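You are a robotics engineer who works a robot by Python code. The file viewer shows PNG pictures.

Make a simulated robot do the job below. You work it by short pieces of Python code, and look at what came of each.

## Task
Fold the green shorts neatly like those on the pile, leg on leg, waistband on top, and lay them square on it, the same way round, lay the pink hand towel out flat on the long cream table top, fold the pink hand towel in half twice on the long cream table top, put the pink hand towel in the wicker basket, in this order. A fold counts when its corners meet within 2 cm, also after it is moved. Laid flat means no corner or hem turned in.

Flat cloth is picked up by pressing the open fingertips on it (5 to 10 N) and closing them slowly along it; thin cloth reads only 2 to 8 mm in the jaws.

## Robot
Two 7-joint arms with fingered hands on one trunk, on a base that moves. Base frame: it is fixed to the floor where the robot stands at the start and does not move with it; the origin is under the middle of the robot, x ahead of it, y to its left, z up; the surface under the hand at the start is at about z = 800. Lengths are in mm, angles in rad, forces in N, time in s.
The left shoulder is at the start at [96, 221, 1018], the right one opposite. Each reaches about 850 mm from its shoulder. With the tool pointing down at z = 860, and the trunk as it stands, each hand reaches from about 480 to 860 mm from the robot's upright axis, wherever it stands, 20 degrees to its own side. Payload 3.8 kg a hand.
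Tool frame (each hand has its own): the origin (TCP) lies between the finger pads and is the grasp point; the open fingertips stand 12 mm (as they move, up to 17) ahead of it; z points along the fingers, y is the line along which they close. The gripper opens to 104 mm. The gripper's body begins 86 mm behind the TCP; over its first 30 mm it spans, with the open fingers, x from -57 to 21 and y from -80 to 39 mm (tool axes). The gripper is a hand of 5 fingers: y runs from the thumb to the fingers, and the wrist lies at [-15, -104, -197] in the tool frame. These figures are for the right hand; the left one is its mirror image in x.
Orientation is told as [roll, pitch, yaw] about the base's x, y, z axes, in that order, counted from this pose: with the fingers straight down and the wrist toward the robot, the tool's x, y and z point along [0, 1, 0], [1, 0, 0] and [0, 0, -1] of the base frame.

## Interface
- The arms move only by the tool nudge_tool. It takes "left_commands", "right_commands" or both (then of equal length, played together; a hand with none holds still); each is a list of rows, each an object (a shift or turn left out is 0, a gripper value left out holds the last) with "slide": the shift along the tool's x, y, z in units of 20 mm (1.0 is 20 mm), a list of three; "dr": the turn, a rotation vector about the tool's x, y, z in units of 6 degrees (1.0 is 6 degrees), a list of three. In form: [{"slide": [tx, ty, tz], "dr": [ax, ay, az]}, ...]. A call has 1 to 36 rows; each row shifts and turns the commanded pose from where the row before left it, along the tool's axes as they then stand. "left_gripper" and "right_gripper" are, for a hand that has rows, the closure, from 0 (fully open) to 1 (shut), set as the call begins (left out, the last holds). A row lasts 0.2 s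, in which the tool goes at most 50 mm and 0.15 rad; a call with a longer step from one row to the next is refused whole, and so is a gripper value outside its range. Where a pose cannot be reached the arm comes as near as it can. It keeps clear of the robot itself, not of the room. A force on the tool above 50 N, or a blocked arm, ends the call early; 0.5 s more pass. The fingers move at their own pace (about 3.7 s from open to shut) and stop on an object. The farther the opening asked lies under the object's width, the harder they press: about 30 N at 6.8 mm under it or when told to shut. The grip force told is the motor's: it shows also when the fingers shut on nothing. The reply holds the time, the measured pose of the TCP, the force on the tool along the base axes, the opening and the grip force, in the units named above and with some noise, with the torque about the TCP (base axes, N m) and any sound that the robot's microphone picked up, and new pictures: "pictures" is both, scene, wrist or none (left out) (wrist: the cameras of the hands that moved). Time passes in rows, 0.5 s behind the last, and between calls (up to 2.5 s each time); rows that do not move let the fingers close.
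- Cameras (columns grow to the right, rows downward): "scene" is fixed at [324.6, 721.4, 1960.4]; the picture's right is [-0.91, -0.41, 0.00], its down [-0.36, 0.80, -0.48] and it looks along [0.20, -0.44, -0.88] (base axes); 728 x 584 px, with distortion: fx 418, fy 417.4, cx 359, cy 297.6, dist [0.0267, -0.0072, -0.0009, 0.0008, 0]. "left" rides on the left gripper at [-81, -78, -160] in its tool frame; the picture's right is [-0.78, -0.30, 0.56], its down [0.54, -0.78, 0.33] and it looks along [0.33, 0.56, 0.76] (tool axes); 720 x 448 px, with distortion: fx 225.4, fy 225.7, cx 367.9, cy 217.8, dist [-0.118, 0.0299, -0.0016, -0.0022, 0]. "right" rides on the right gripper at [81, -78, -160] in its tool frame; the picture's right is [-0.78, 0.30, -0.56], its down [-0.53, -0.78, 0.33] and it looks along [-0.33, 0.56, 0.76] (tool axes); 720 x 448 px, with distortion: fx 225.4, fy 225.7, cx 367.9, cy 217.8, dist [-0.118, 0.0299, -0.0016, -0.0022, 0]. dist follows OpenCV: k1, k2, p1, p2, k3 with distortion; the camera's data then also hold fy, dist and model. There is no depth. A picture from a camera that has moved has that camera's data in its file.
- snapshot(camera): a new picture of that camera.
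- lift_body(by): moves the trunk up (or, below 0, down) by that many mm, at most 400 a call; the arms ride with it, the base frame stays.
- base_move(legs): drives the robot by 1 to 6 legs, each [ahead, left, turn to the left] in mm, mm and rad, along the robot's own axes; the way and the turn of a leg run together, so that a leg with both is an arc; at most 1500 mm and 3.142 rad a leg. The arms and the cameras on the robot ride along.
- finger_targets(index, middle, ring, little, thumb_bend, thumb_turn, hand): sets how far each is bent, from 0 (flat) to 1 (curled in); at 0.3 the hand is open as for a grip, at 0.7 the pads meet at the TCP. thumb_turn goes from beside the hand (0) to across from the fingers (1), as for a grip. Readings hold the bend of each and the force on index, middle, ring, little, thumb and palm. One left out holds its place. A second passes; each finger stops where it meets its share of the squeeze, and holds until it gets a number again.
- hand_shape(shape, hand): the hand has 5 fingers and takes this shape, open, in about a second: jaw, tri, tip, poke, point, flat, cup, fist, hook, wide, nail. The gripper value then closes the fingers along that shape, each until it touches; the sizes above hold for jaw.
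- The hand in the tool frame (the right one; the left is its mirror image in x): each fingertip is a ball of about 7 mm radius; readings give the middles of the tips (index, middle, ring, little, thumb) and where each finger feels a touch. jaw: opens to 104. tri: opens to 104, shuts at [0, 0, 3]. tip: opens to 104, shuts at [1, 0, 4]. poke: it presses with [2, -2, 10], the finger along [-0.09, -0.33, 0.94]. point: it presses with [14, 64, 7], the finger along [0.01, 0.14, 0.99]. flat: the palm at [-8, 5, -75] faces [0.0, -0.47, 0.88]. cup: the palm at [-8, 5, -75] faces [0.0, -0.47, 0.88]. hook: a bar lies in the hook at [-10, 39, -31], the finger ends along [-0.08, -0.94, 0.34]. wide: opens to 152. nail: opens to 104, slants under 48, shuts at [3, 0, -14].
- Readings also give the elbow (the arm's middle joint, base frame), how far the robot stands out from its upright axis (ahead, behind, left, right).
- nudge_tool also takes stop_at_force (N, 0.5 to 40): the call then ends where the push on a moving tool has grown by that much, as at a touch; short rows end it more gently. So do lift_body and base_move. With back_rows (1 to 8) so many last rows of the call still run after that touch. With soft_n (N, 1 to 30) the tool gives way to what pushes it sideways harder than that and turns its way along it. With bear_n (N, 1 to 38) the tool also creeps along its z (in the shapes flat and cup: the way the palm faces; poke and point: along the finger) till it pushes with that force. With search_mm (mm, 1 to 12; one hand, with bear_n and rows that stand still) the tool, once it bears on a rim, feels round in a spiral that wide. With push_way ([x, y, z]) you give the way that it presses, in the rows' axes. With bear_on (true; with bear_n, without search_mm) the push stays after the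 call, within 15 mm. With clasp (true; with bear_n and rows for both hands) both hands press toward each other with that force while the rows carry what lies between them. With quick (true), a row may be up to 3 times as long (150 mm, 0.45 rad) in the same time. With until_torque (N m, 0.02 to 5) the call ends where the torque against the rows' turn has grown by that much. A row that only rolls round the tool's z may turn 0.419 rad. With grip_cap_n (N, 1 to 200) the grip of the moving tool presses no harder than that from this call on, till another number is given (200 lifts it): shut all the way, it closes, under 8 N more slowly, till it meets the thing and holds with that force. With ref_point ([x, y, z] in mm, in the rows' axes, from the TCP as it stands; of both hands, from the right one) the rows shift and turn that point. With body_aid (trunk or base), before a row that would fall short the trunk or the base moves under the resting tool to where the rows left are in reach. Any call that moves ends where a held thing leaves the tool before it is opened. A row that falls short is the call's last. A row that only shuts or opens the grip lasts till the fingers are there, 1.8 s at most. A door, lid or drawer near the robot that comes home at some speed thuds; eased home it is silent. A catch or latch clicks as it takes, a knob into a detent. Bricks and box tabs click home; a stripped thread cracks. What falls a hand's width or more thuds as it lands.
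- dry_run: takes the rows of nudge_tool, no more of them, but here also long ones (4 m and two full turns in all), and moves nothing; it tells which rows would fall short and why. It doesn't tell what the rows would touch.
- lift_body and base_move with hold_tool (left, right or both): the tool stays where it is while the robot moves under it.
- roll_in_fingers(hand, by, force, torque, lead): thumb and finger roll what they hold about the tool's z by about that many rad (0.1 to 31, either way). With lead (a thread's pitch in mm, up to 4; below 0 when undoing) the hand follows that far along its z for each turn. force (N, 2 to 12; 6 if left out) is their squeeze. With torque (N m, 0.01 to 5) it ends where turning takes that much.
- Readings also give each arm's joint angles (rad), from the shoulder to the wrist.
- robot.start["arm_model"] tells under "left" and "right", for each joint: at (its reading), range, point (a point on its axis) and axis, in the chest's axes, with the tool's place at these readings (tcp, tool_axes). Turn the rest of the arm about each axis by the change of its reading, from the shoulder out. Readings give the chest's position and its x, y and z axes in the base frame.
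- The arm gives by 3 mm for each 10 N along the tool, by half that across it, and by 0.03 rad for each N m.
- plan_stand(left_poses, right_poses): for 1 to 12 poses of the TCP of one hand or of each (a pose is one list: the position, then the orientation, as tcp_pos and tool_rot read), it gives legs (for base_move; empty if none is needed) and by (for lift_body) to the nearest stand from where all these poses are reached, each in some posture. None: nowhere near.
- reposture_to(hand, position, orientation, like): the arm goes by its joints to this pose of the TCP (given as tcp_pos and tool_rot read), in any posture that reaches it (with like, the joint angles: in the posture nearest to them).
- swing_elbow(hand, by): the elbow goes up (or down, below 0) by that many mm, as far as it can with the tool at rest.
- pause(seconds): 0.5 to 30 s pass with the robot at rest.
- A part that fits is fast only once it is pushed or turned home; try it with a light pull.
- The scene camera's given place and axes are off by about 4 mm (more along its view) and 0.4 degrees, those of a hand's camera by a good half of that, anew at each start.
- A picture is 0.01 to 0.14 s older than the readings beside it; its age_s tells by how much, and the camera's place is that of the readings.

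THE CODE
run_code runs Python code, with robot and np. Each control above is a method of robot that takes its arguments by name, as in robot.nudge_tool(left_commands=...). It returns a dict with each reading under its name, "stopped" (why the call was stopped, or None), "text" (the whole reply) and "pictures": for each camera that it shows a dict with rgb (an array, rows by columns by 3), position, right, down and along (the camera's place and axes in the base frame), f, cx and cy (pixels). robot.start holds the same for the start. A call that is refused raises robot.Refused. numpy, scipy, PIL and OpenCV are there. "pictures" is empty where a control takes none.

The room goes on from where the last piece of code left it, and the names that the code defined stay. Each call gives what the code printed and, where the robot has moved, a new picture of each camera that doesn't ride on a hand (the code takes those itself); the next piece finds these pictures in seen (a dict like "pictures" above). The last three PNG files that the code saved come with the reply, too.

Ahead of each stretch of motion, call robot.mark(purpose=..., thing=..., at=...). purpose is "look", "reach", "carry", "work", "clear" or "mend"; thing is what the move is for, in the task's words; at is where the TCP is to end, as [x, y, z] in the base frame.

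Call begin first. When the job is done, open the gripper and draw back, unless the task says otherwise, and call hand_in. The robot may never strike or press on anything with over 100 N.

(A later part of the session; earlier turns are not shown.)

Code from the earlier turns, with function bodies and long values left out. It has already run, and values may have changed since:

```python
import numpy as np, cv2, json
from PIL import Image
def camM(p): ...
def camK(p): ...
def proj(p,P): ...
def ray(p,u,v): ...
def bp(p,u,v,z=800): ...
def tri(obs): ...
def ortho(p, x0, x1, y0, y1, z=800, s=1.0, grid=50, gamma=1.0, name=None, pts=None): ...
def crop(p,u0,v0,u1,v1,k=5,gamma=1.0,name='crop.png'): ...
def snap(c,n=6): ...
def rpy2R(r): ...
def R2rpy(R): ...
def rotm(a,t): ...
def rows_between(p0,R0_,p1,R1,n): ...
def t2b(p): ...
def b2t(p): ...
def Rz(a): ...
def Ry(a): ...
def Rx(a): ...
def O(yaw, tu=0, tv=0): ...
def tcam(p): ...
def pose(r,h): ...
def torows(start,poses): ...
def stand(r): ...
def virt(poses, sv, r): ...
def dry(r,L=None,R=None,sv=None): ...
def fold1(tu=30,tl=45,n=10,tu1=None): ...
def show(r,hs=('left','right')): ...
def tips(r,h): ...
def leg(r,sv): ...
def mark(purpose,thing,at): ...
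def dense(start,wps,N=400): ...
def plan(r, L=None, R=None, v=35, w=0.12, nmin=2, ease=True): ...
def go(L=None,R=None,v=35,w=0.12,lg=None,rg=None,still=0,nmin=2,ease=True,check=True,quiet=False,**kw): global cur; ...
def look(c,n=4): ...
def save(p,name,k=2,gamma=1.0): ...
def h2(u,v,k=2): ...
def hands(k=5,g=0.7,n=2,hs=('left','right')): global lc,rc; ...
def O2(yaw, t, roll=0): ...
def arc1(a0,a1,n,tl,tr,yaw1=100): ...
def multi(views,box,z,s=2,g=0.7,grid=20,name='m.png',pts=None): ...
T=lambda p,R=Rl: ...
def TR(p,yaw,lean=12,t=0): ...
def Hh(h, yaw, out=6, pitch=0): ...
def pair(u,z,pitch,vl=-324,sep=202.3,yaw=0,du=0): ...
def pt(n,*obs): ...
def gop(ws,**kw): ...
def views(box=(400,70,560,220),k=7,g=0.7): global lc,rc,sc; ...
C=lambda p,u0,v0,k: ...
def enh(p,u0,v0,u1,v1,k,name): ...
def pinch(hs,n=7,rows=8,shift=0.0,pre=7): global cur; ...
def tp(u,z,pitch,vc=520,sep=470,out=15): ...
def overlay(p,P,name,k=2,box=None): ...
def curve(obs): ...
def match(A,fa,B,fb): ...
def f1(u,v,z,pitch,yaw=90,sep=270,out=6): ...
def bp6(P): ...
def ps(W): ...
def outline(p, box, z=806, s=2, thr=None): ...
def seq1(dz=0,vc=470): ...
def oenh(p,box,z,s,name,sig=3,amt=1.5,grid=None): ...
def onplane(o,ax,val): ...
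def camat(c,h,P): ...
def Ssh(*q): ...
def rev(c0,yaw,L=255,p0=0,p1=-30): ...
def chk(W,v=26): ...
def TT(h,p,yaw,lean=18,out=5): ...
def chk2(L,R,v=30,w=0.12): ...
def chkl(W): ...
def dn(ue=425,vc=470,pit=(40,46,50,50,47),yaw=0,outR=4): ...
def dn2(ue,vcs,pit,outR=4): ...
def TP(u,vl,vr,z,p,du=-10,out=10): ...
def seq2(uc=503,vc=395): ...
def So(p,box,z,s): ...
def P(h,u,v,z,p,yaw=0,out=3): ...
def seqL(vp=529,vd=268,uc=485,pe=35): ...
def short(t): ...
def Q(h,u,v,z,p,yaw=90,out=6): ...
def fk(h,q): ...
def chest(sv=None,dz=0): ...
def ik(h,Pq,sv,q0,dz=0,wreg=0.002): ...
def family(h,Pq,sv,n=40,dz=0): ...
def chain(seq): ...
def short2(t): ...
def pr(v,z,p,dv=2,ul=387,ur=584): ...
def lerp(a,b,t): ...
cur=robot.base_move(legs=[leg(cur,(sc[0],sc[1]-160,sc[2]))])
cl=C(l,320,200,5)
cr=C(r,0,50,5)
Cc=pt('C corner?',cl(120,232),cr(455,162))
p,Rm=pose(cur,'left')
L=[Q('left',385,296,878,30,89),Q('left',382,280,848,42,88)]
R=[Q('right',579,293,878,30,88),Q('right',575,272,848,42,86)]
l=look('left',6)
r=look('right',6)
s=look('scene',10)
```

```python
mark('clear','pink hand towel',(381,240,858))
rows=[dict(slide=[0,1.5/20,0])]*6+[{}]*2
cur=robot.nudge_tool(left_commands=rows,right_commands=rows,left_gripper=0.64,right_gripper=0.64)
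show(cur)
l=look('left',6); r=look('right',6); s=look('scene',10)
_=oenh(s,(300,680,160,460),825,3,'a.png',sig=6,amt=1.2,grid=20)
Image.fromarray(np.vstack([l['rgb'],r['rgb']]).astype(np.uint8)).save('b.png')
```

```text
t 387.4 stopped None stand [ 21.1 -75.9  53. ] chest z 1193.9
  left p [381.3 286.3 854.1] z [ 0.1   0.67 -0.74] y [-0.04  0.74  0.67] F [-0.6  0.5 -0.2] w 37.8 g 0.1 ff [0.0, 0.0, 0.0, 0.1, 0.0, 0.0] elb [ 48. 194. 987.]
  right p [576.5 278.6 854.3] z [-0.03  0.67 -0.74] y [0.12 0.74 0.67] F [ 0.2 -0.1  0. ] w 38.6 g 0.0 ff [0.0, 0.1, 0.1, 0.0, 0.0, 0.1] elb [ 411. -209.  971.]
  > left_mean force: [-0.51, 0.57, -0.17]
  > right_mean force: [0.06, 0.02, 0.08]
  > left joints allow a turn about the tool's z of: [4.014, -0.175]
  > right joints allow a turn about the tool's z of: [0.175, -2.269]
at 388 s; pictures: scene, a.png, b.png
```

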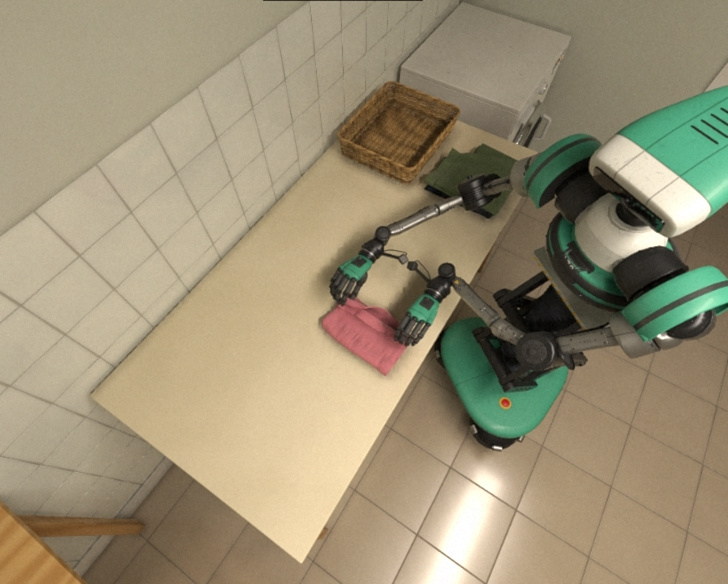

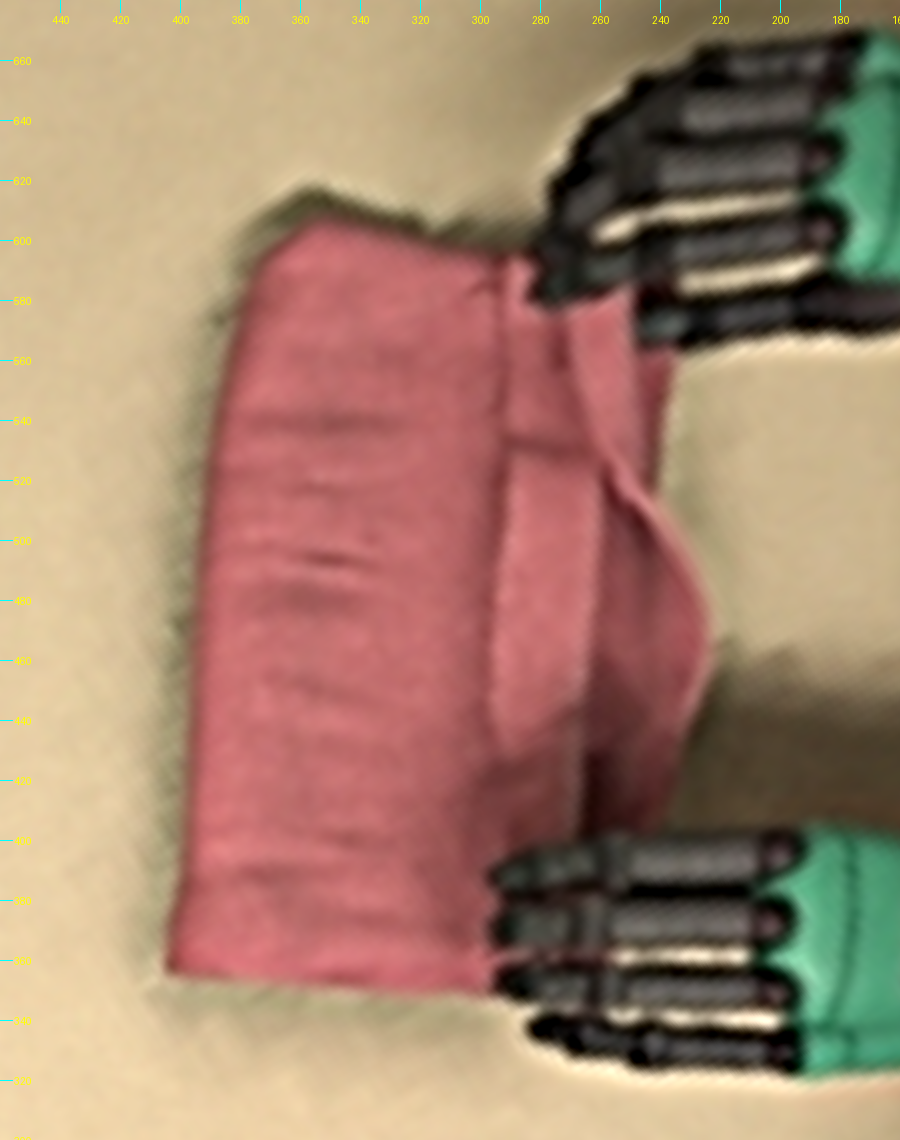

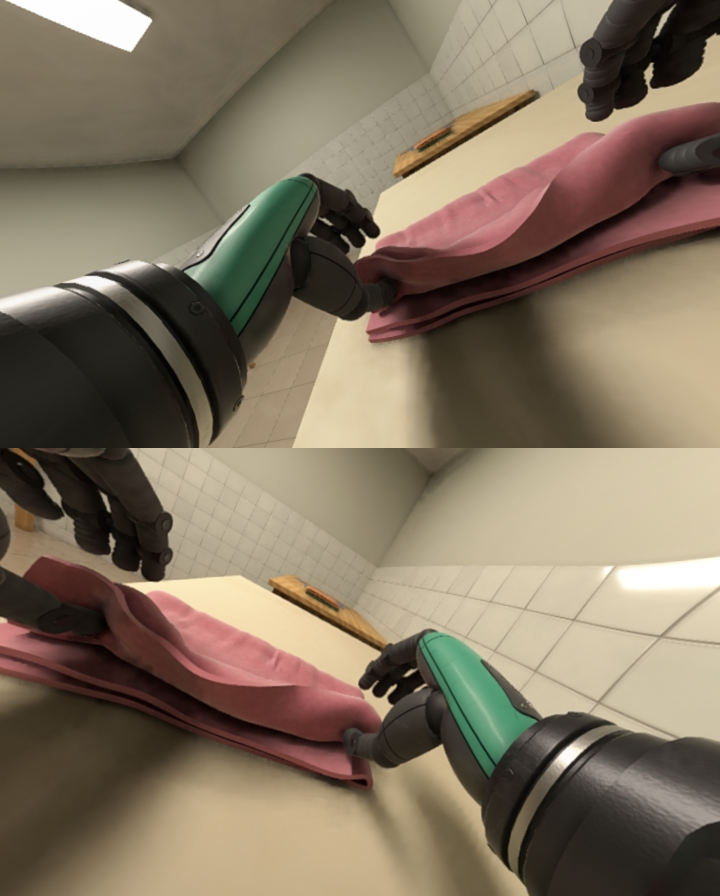

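```python
L=[Q('left',380,246,856,40,88)]; R=[Q('right',574,238,856,40,86)]
print(chk2(L,R,12,0.08))
go(L=L,R=R,v=10,w=0.08)
l=look('left',6); r=look('right',6); s=look('scene',10)
_=oenh(s,(300,680,160,460),825,3,'a.png',sig=6,amt=1.2,grid=20)
Image.fromarray(np.vstack([l['rgb'],r['rgb']]).astype(np.uint8)).save('b.png')
```

```text
6 every row is in reach
t 389.4 stopped None stand [ 21.1 -76.   53. ] chest z 1193.8
  left p [380.1 246.1 855.5] z [ 0.1   0.64 -0.76] y [-0.04  0.77  0.64] F [-0.7  0.5  0.2] w 37.8 g 0.1 ff [0.0, 0.0, 0.0, 0.1, 0.0, 0.0] elb [ 53. 176. 983.]
  right p [573.6 238.  855.6] z [-0.03  0.65 -0.76] y [0.12 0.76 0.64] F [-0.2  0.3  0.6] w 38.6 g 0.0 ff [0.1, 0.1, 0.0, 0.0, 0.0, 0.1] elb [ 415. -249.  983.]
  > left joints allow a turn about the tool's z of: [4.014, 0.0]
  > right joints allow a turn about the tool's z of: [0.175, -2.443]
at 389 s; pictures: scene, a.png, b.png
```

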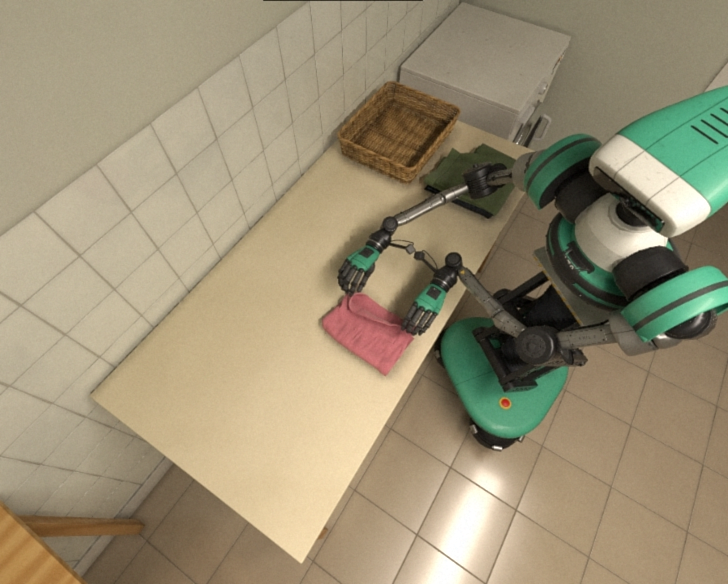

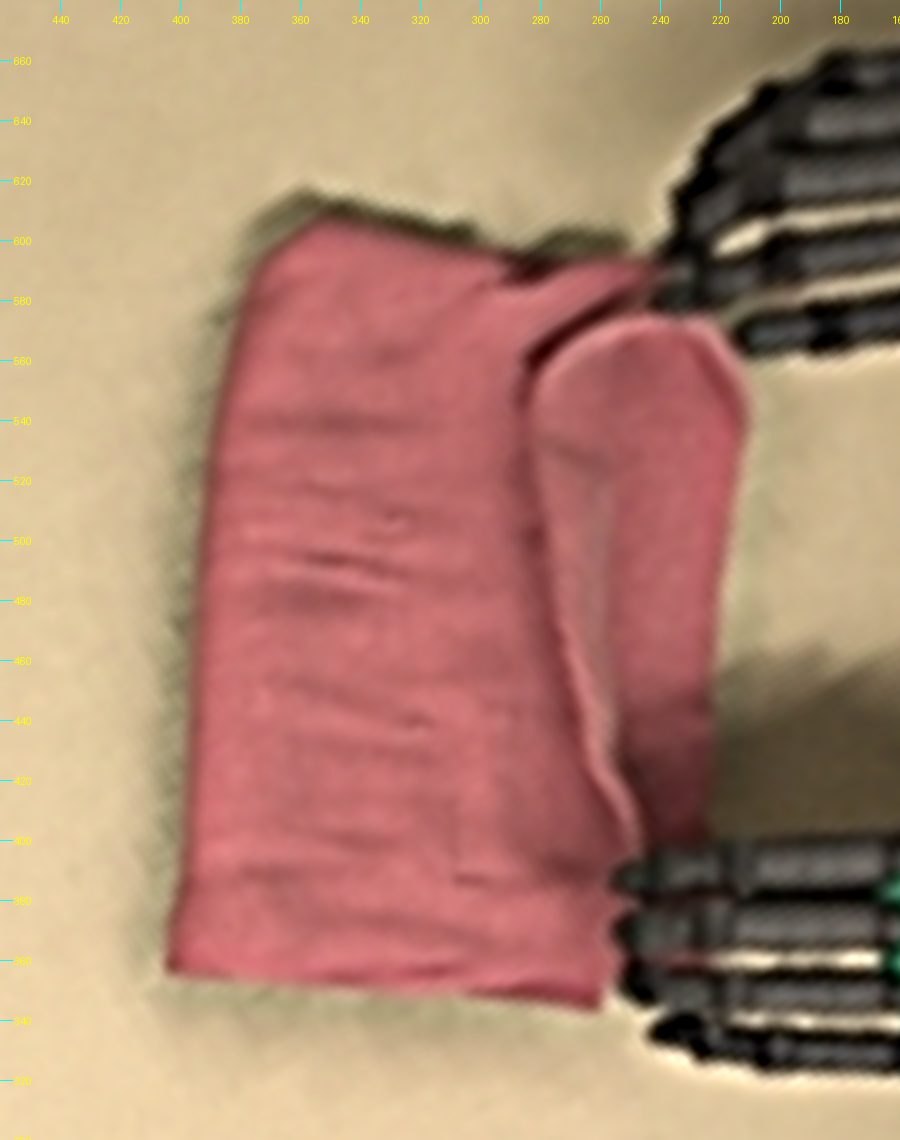

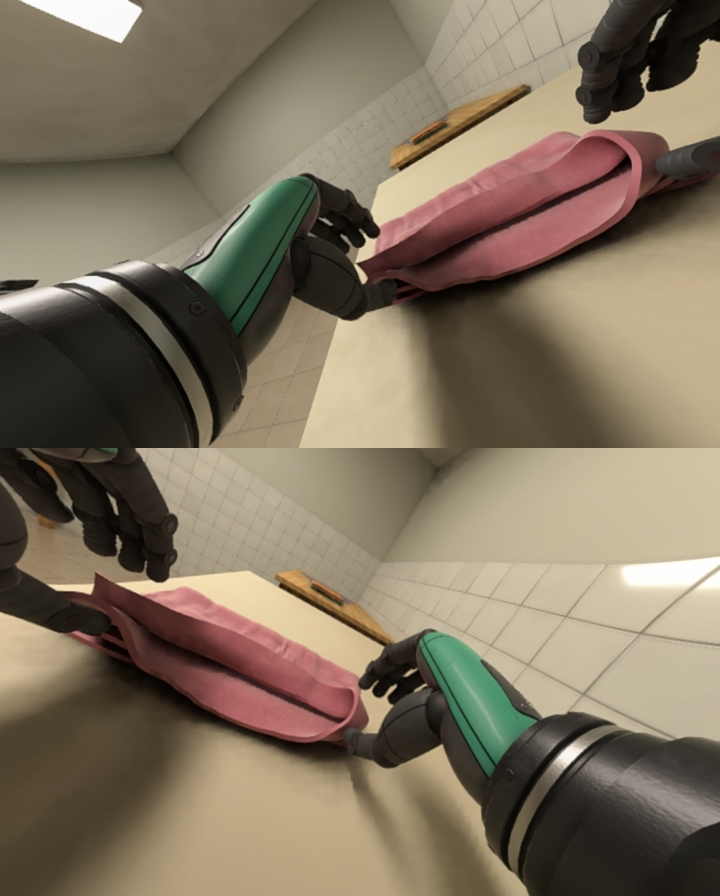

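```python
l=look('left',10); r=look('right',10); s=look('scene',12)
crop(l,340,110,720,330,3,0.6,'a.png'); crop(r,0,100,400,330,3,0.6,'b.png'); crop(s,305,275,445,385,8,0.7,'c.png')
```

```text
at 389 s; pictures: a.png, b.png, c.png
```

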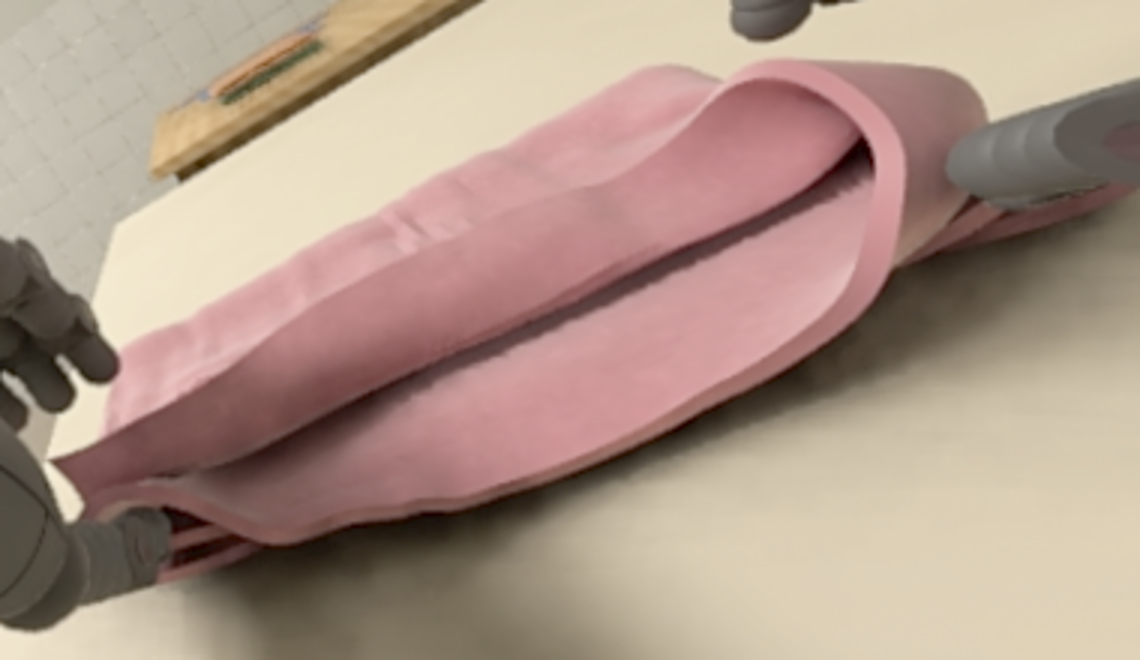

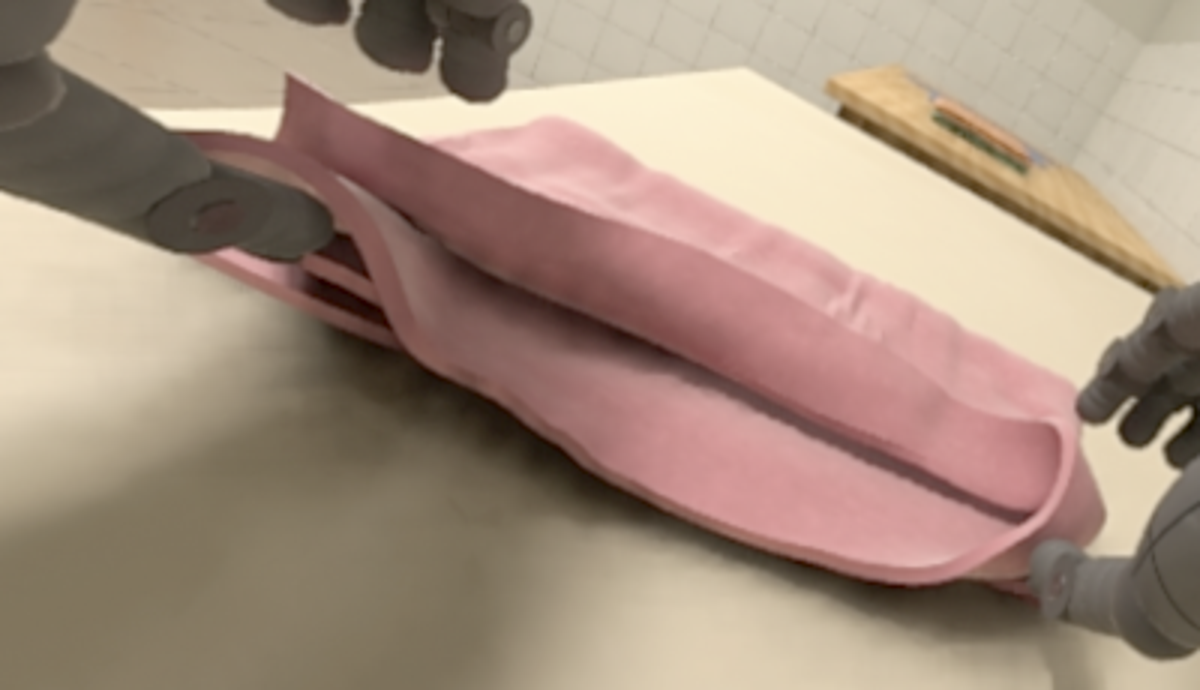

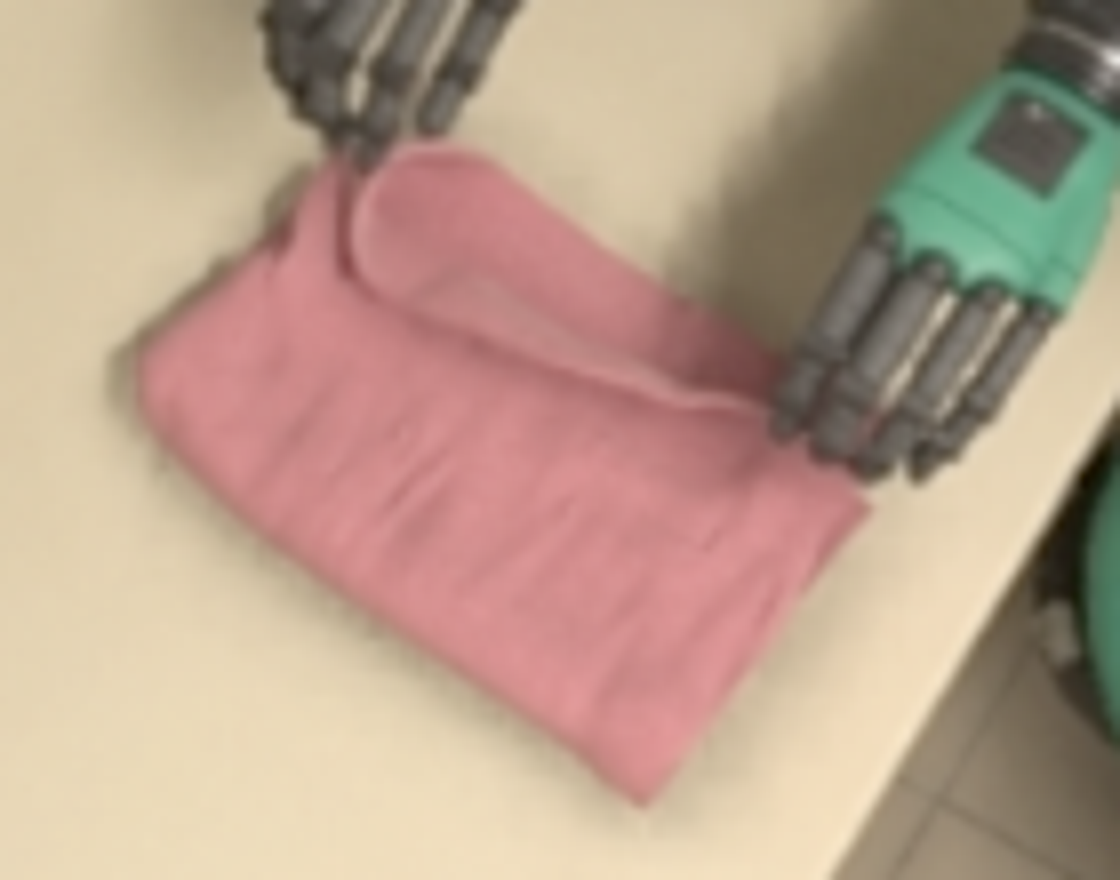

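```python
cl=C(l,340,110,3); cr=C(r,0,100,3); cs=C(s,305,275,8)
pt('D corner',cl(48,460),cr(288,70))
pt('D corner +s',cl(48,460),cr(288,70),cs(872,508))
print('D corner scene',[onplane(cs(872,508),2,z) for z in (830,845,860)])
def curve(pa,pb,ca,cb,name):
    # match two image polylines in 3D by nearest ray distance
    A=np.array(pa,float); Bq=np.array(pb,float)
    tb=np.linspace(0,len(Bq)-1,300); Bd=np.stack([np.interp(tb,np.arange(len(Bq)),Bq[:,k]) for k in (0,1)],1)
    for a in A:
        best=min(((tri([ca(*a),cb(*b)])) for b in Bd),key=lambda x:x[1][0])
        print(name,best[0].round(0),round(best[1][0],1))
# C edge, left cam vs scene
curve([(280,542),(450,508),(620,455),(780,370),(860,295)],[(790,360),(690,300),(600,235),(490,155),(440,142)],cl,cs,'C')
curve([(150,412),(300,312),(450,238),(600,180),(700,110),(780,62)],[(780,415),(690,400),(580,378),(470,335),(380,288),(350,235),(370,175),(420,148)],cl,cs,'D')
print('A edge L', [onplane(cl(*q),2,804) for q in [(165,578),(255,552),(960,248),(1130,195)]])
print('A edge R', [onplane(cr(*q),2,804) for q in [(205,260),(390,343),(1030,598)]])
print(tips(cur,'left').round(0),tips(cur,'right').round(0))
```

```text
D corner [352.8 273.8 846.9] [1.3 1.3]
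D corner +s [348.  274.2 846.3] [4.2 4.2 7.9]
D corner scene [array([342.9, 263. , 830. ]), array([341.2, 269.6, 845. ]), array([339.6, 276.2, 860. ])]
C [417. 221. 821.] 0.1
C [457. 216. 814.] 0.0
C [494. 210. 813.] 0.1
C [528. 208. 818.] 0.1
C [547. 211. 825.] 0.0
D [395. 261. 851.] 0.1
D [447. 280. 849.] 0.1
D [498. 288. 844.] 0.1
D [544. 286. 839.] 0.0
D [564. 266. 852.] 0.0
D [558. 237. 865.] 4.7
A edge L [array([373.9, 247. , 804. ]), array([404. , 242.1, 804. ]), array([587.6, 237.2, 804. ]), array([609.8, 235.1, 804. ])]
A edge R [array([359.5, 255.4, 804. ]), array([398.5, 249.7, 804. ]), array([582.1, 244.5, 804. ])]
[[385. 268. 870.]
 [369. 269. 868.]
 [351. 268. 869.]
 [335. 262. 878.]
 [381. 227. 836.]] [[571. 260. 870.]
 [587. 260. 868.]
 [604. 255. 870.]
 [619. 249. 880.]
 [571. 220. 836.]]
at 389 s; pictures: none, as the robot has not moved
```

```python
curve([(600,180),(700,110),(760,70),(820,75),(865,105),(890,160),(880,250),(840,315),(780,365),(620,455)],[(800,300),(880,342),(950,395),(1000,413),(1050,420),(1066,440),(1062,485),(1030,530),(960,570),(900,577),(800,555),(700,520),(600,470)],cl,cr,'rim')
curve([(95,510),(140,487),(185,492),(235,525),(280,540)],[(170,132),(230,143),(290,165),(345,205),(380,270),(405,335),(440,370),(500,402)],cl,cr,'Cnear')
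curve([(85,500),(70,480)],[(288,70),(283,120),(275,142)],cl,cr,'Dhem')
print('pouch bulge L', [onplane(cl(985,115),0,u) for u in (580,595)],'R',[onplane(cr(1105,515),0,u) for u in (580,595)])
print('D base', [onplane(cl(*q),2,824) for q in [(250,450),(500,340),(800,195)]],[onplane(cr(*q),2,824) for q in [(430,240),(700,365),(1020,512)]])
```

```text
rim [533. 264. 849.] 0.0
rim [497. 162. 899.] 0.0
rim [542. 214. 877.] 0.1
rim [548. 210. 872.] 0.0
rim [550. 206. 866.] 0.1
rim [547. 200. 857.] 0.1
rim [534. 189. 850.] 0.1
rim [513. 171. 857.] 0.0
rim [486. 144. 878.] 0.3
rim [473. 154. 869.] 2.0
Cnear [312. 366. 766.] 0.0
Cnear [407. 188. 872.] 0.0
Cnear [400. 231. 840.] 0.0
Cnear [403. 244. 815.] 0.0
Cnear [393. 335. 730.] 1.0
Dhem [360. 263. 833.] 1.4
Dhem [356. 271. 836.] 0.0
pouch bulge L [array([580. , 221.9, 843.6]), array([595. , 237.5, 833.4])] R [array([580. , 233.7, 848.5]), array([595. , 258.8, 834.5])]
D base [array([414.8, 261.7, 824. ]), array([491.5, 256.5, 824. ]), array([572.7, 254. , 824. ])] [array([391. , 268.5, 824. ]), array([464.2, 265.7, 824. ]), array([568.4, 258.3, 824. ])]
at 389 s; pictures: none, as the robot has not moved
```

```python
def TH_(h,u,v,z,p,half,yaw=88,out=6):
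    Rm=Hh(h,yaw,out,p); return (np.array([u,v,z],float)-Rm@np.array([0,-half,2.8]),Rm)
for out in (6,9,12):
  for pl_ in (-10,0):
    L=[TH_('left',380,244,832,38,26.5,88,(6+out)/2),TH_('left',379,243,834,18,26.5,88,out),TH_('left',378,242,838,pl_,26.5,88,out)]
    R=[TH_('right',565,218,832,38,34,86,(6+out)/2),TH_('right',560,220,831,20,39,86,out),TH_('right',558,222,831,4,39,86,out)]
    print(out,pl_,chk2(L,R,12,0.09))
print([x[0].round(0) for x in L],[x[0].round(0) for x in R])
```

```text
6 -10 13 every row is in reach
6 0 11 every row is in reach
9 -10 13 every row is in reach
9 0 11 every row is in reach
12 -10 13 every row is in reach
12 0 11 every row is in reach
[array([378., 263., 850.]), array([378., 267., 845.]), array([378., 269., 841.])] [array([570., 243., 855.]), array([566., 255., 847.]), array([562., 261., 836.])]
at 389 s; pictures: scene
```

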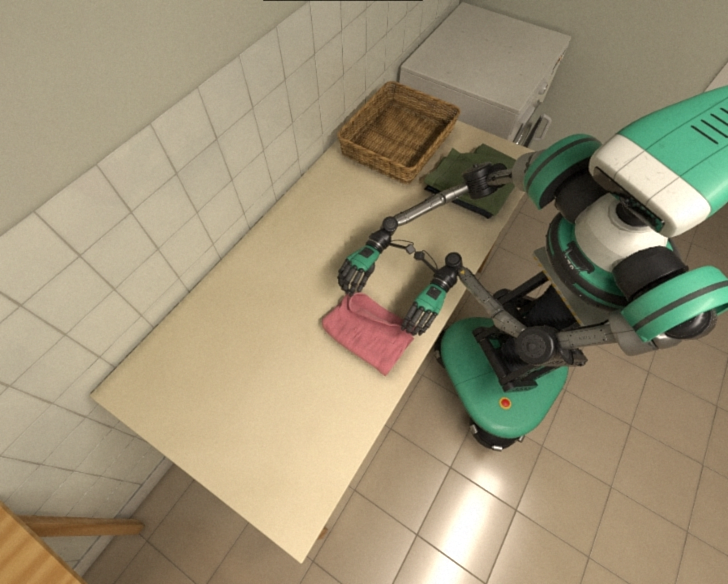

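```python
out=7
L=[TH_('left',380,245,832,38,26.5,88,6),TH_('left',379,244,834,18,26.5,88,out),TH_('left',379,243,838,-6,26.5,88,out)]
R=[TH_('right',565,218,833,38,34,86,6),TH_('right',560,221,831,20,39,86,out),TH_('right',558,223,831,4,39,86,out)]
mark('mend','pink hand towel',(379,268,840))
go(L=L,R=R,v=12,w=0.09,rg=0.4)
for h in ('left','right'): print(h,tips(cur,h).round(0).tolist())
l=look('left',8); r=look('right',8); s=look('scene',10)
crop(l,310,60,720,350,3,0.6,'a.png'); crop(r,0,60,420,350,3,0.6,'b.png'); crop(s,305,255,445,385,7,0.7,'c.png')
```

```text
t 392.4 stopped None stand [ 21.1 -75.9  53. ] chest z 1194.4
  left p [380.7 269.7 838.3] z [ 0.12 -0.11 -0.99] y [ 0.04  0.99 -0.11] F [ 0.3  0.1 -0.5] w 37.8 g 0.1 ff [0.0, 0.0, 0.0, 0.0, 0.0, 0.0] elb [  17.  256. 1005.]
  right p [561.4 261.6 836.9] z [-0.12  0.07 -0.99] y [0.07 1.   0.06] F [-0.   0.1  0.5] w 61.6 g 0.1 ff [0.0, 0.1, 0.1, 0.0, 0.1, 0.0] elb [ 476. -164. 1052.]
  > left joints allow a turn about the tool's z of: [3.142, -1.222]
  > right joints allow a turn about the tool's z of: [2.618, -0.873]
left [[388.0, 295.0, 833.0], [372.0, 296.0, 830.0], [353.0, 297.0, 831.0], [338.0, 300.0, 842.0], [380.0, 242.0, 839.0]]
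right [[558.0, 301.0, 836.0], [574.0, 299.0, 834.0], [592.0, 299.0, 835.0], [608.0, 299.0, 846.0], [558.0, 223.0, 831.0]]
at 392 s; pictures: scene, a.png, b.png, c.png
```

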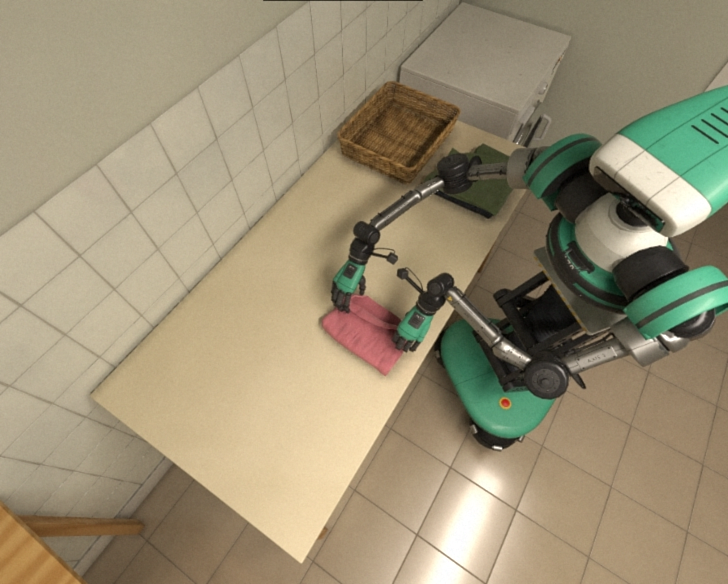

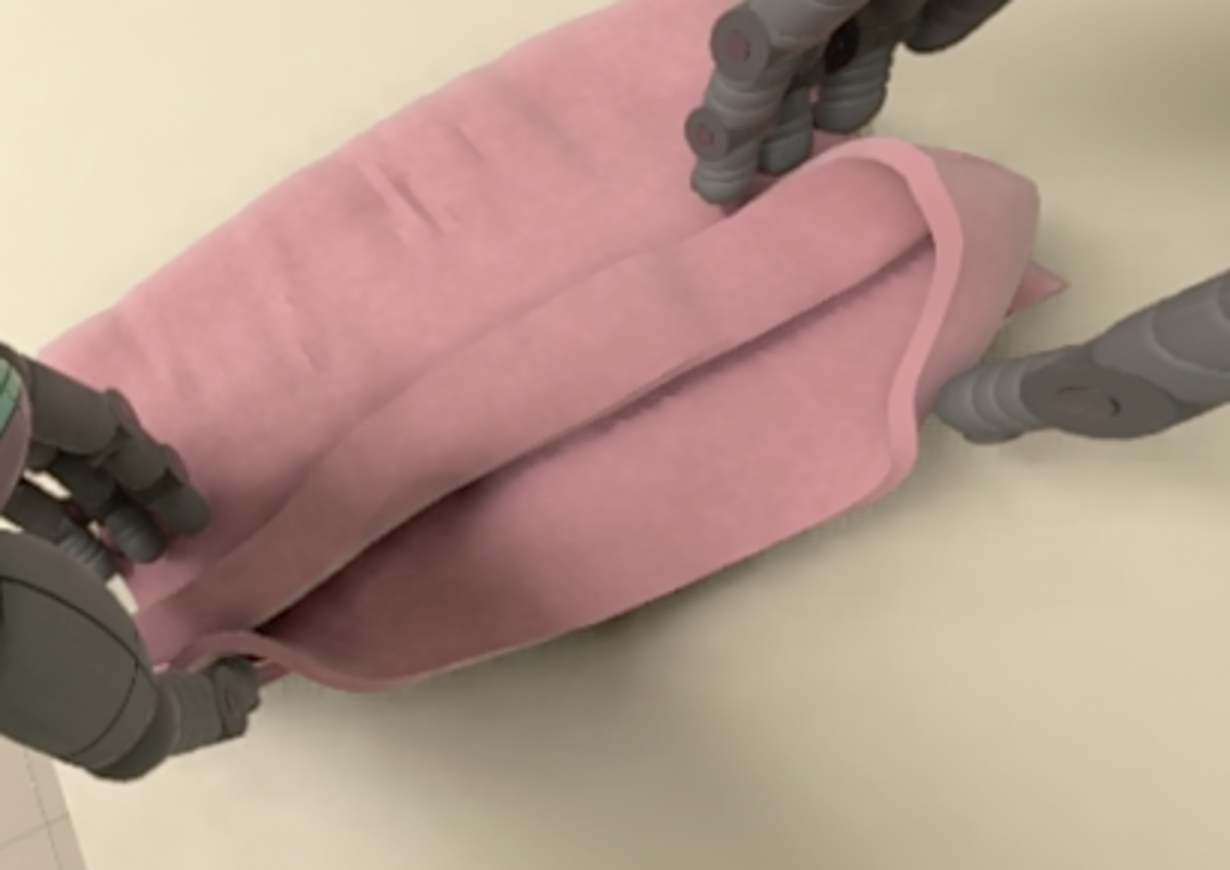

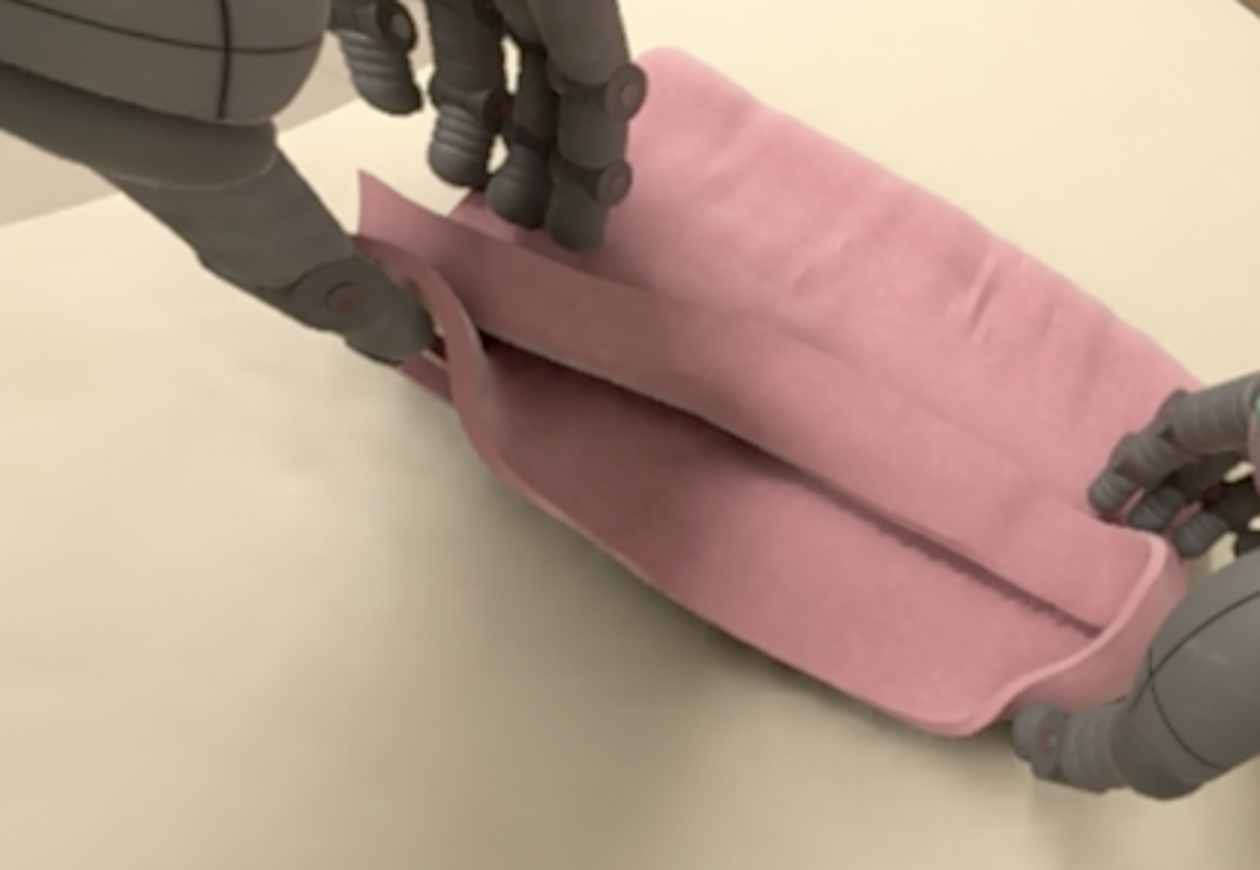

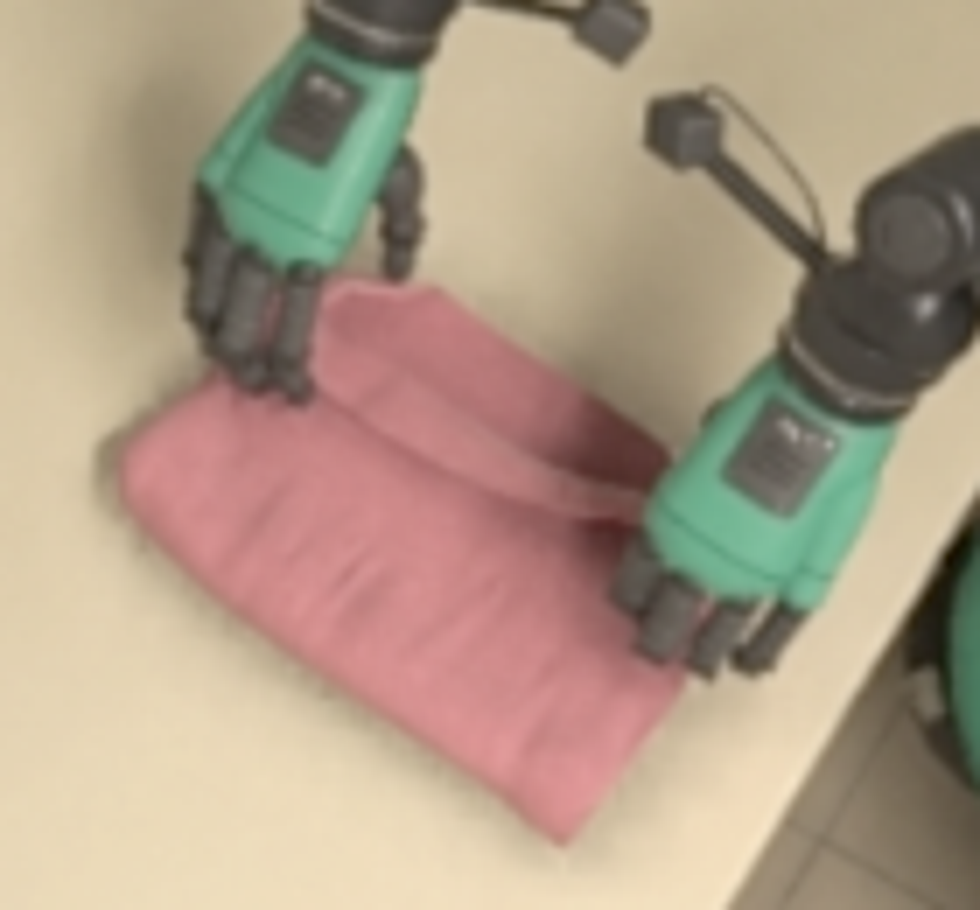

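```python
rl=[dict(slide=[0,0,0.5/20])]*4+[{}]*8; rr=[dict(slide=[0,0,0.25/20])]*4+[{}]*8
cur=robot.nudge_tool(left_commands=rl,right_commands=rr,left_gripper=1,right_gripper=1)
show(cur)
for h in ('left','right'): print(h,tips(cur,h).round(0).tolist())
l=look('left',8); r=look('right',8); s=look('scene',10)
crop(l,310,60,720,350,3,0.6,'a.png'); crop(r,0,60,420,350,3,0.6,'b.png'); crop(s,305,255,445,385,7,0.7,'c.png')
```

```text
t 397.7 stopped None stand [ 21.1 -75.9  53. ] chest z 1194.5
  left p [379.9 269.3 836.6] z [ 0.12 -0.11 -0.99] y [ 0.04  0.99 -0.1 ] F [0.5 0.1 0.1] w 0.0 g 29.8 ff [0.0, 0.1, 0.1, 0.1, 0.1, 0.0] elb [  16.  256. 1004.]
  right p [561.4 261.4 836.6] z [-0.12  0.07 -0.99] y [0.07 1.   0.06] F [-0.5  0.3  2. ] w 0.0 g 29.9 ff [0.0, 0.0, 0.1, 0.0, 0.0, 0.0] elb [ 476. -164. 1052.]
  > left_mean force: [0.49, -0.15, 0.05]
  > right_mean force: [-0.44, 0.31, 2.04]
  > left joints allow a turn about the tool's z of: [3.142, -1.222]
  > right joints allow a turn about the tool's z of: [2.618, -1.047]
left [[388.0, 273.0, 832.0], [368.0, 274.0, 830.0], [352.0, 270.0, 833.0], [336.0, 274.0, 843.0], [378.0, 257.0, 834.0]]
right [[554.0, 268.0, 833.0], [576.0, 264.0, 831.0], [589.0, 260.0, 833.0], [605.0, 259.0, 843.0], [559.0, 253.0, 833.0]]
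at 398 s; pictures: scene, a.png, b.png, c.png
```

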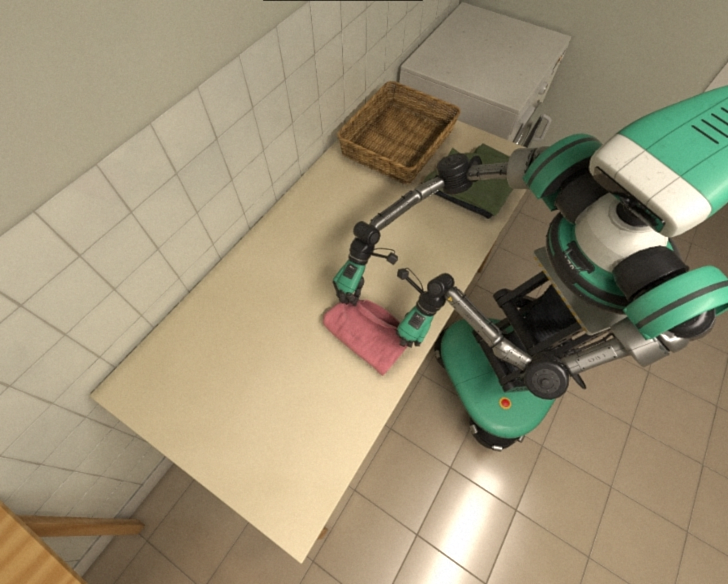

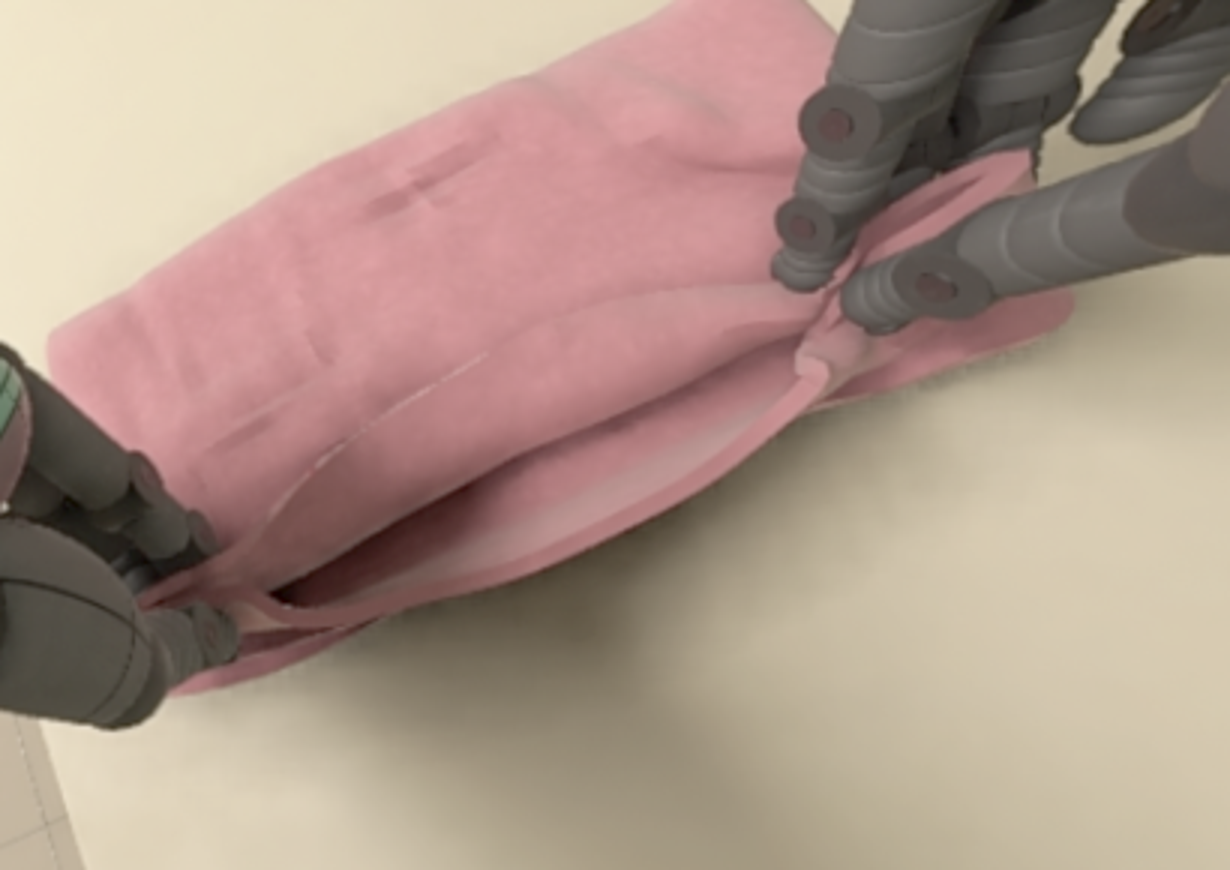

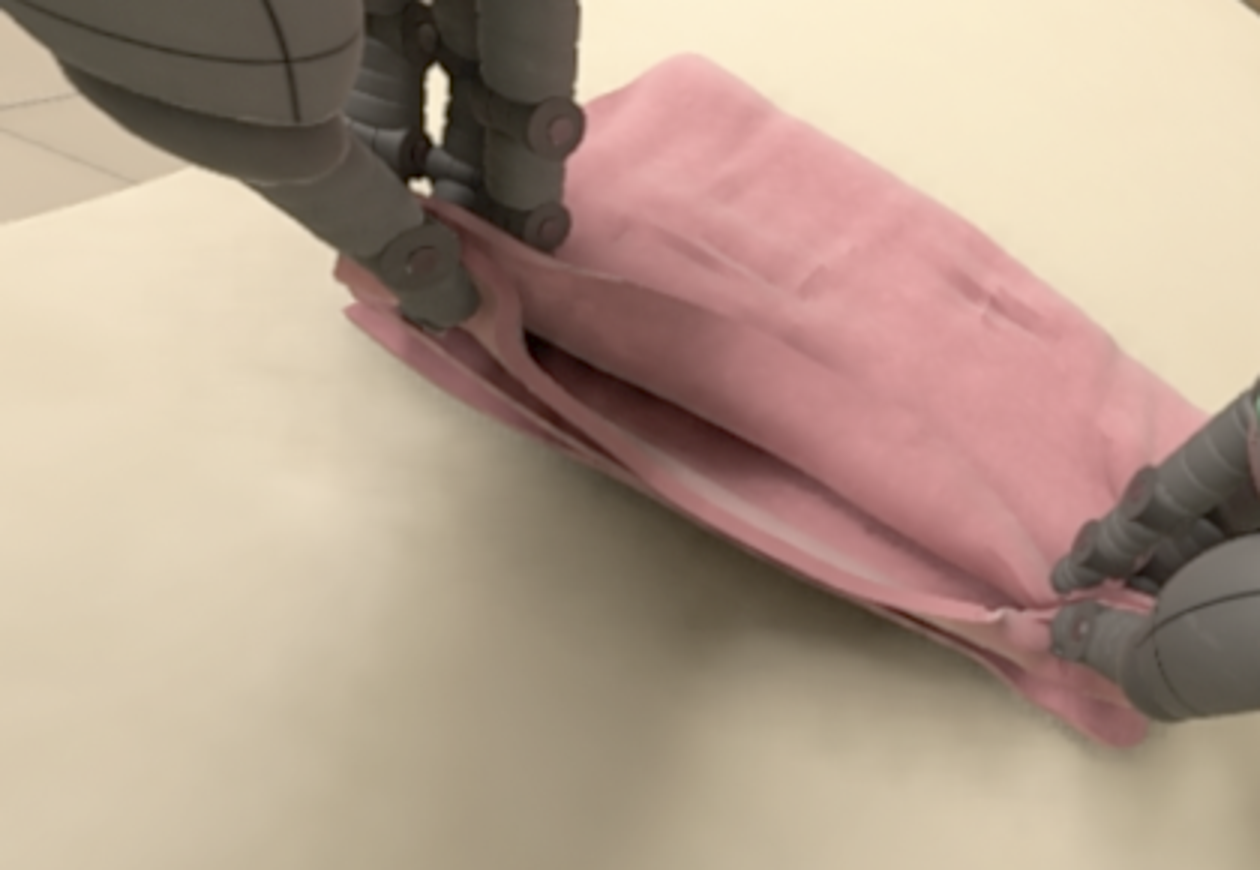

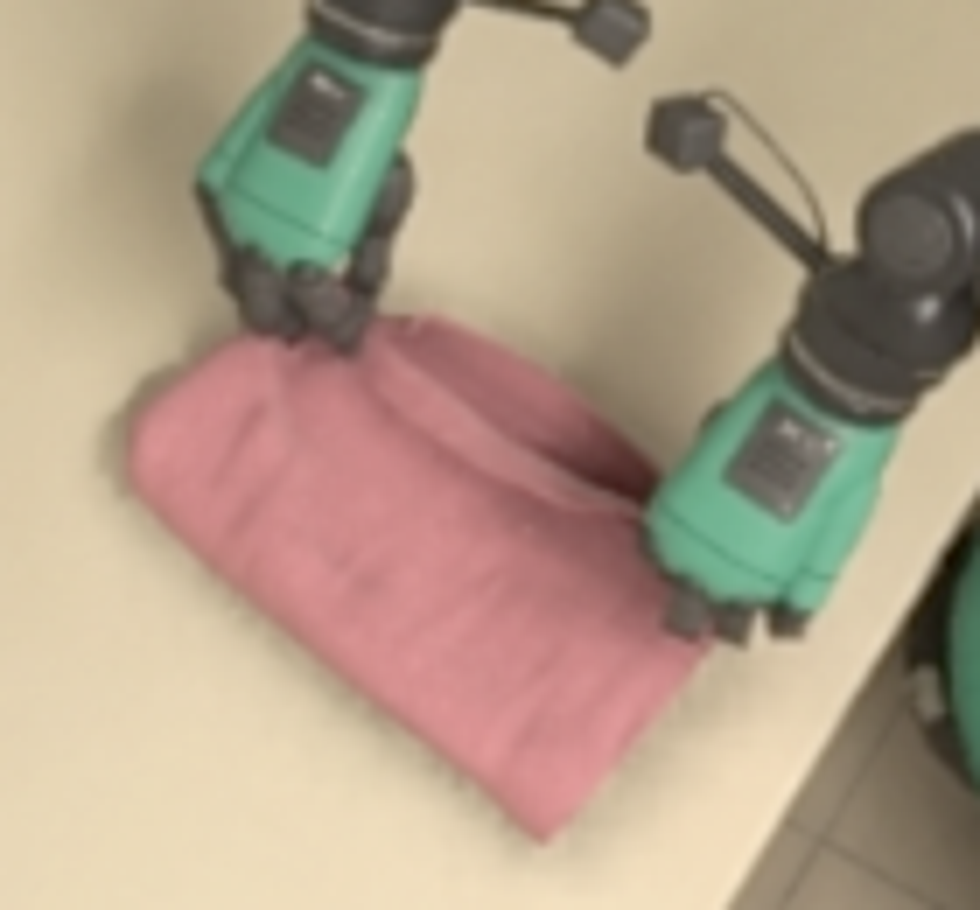

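```python
l=look('left',14); r=look('right',14)
crop(l,335,215,445,305,10,0.5,'a.png'); crop(r,90,100,220,200,9,0.5,'b.png'); crop(l,555,90,685,200,8,0.5,'c.png')
```

```text
at 398 s; pictures: a.png, b.png, c.png
```

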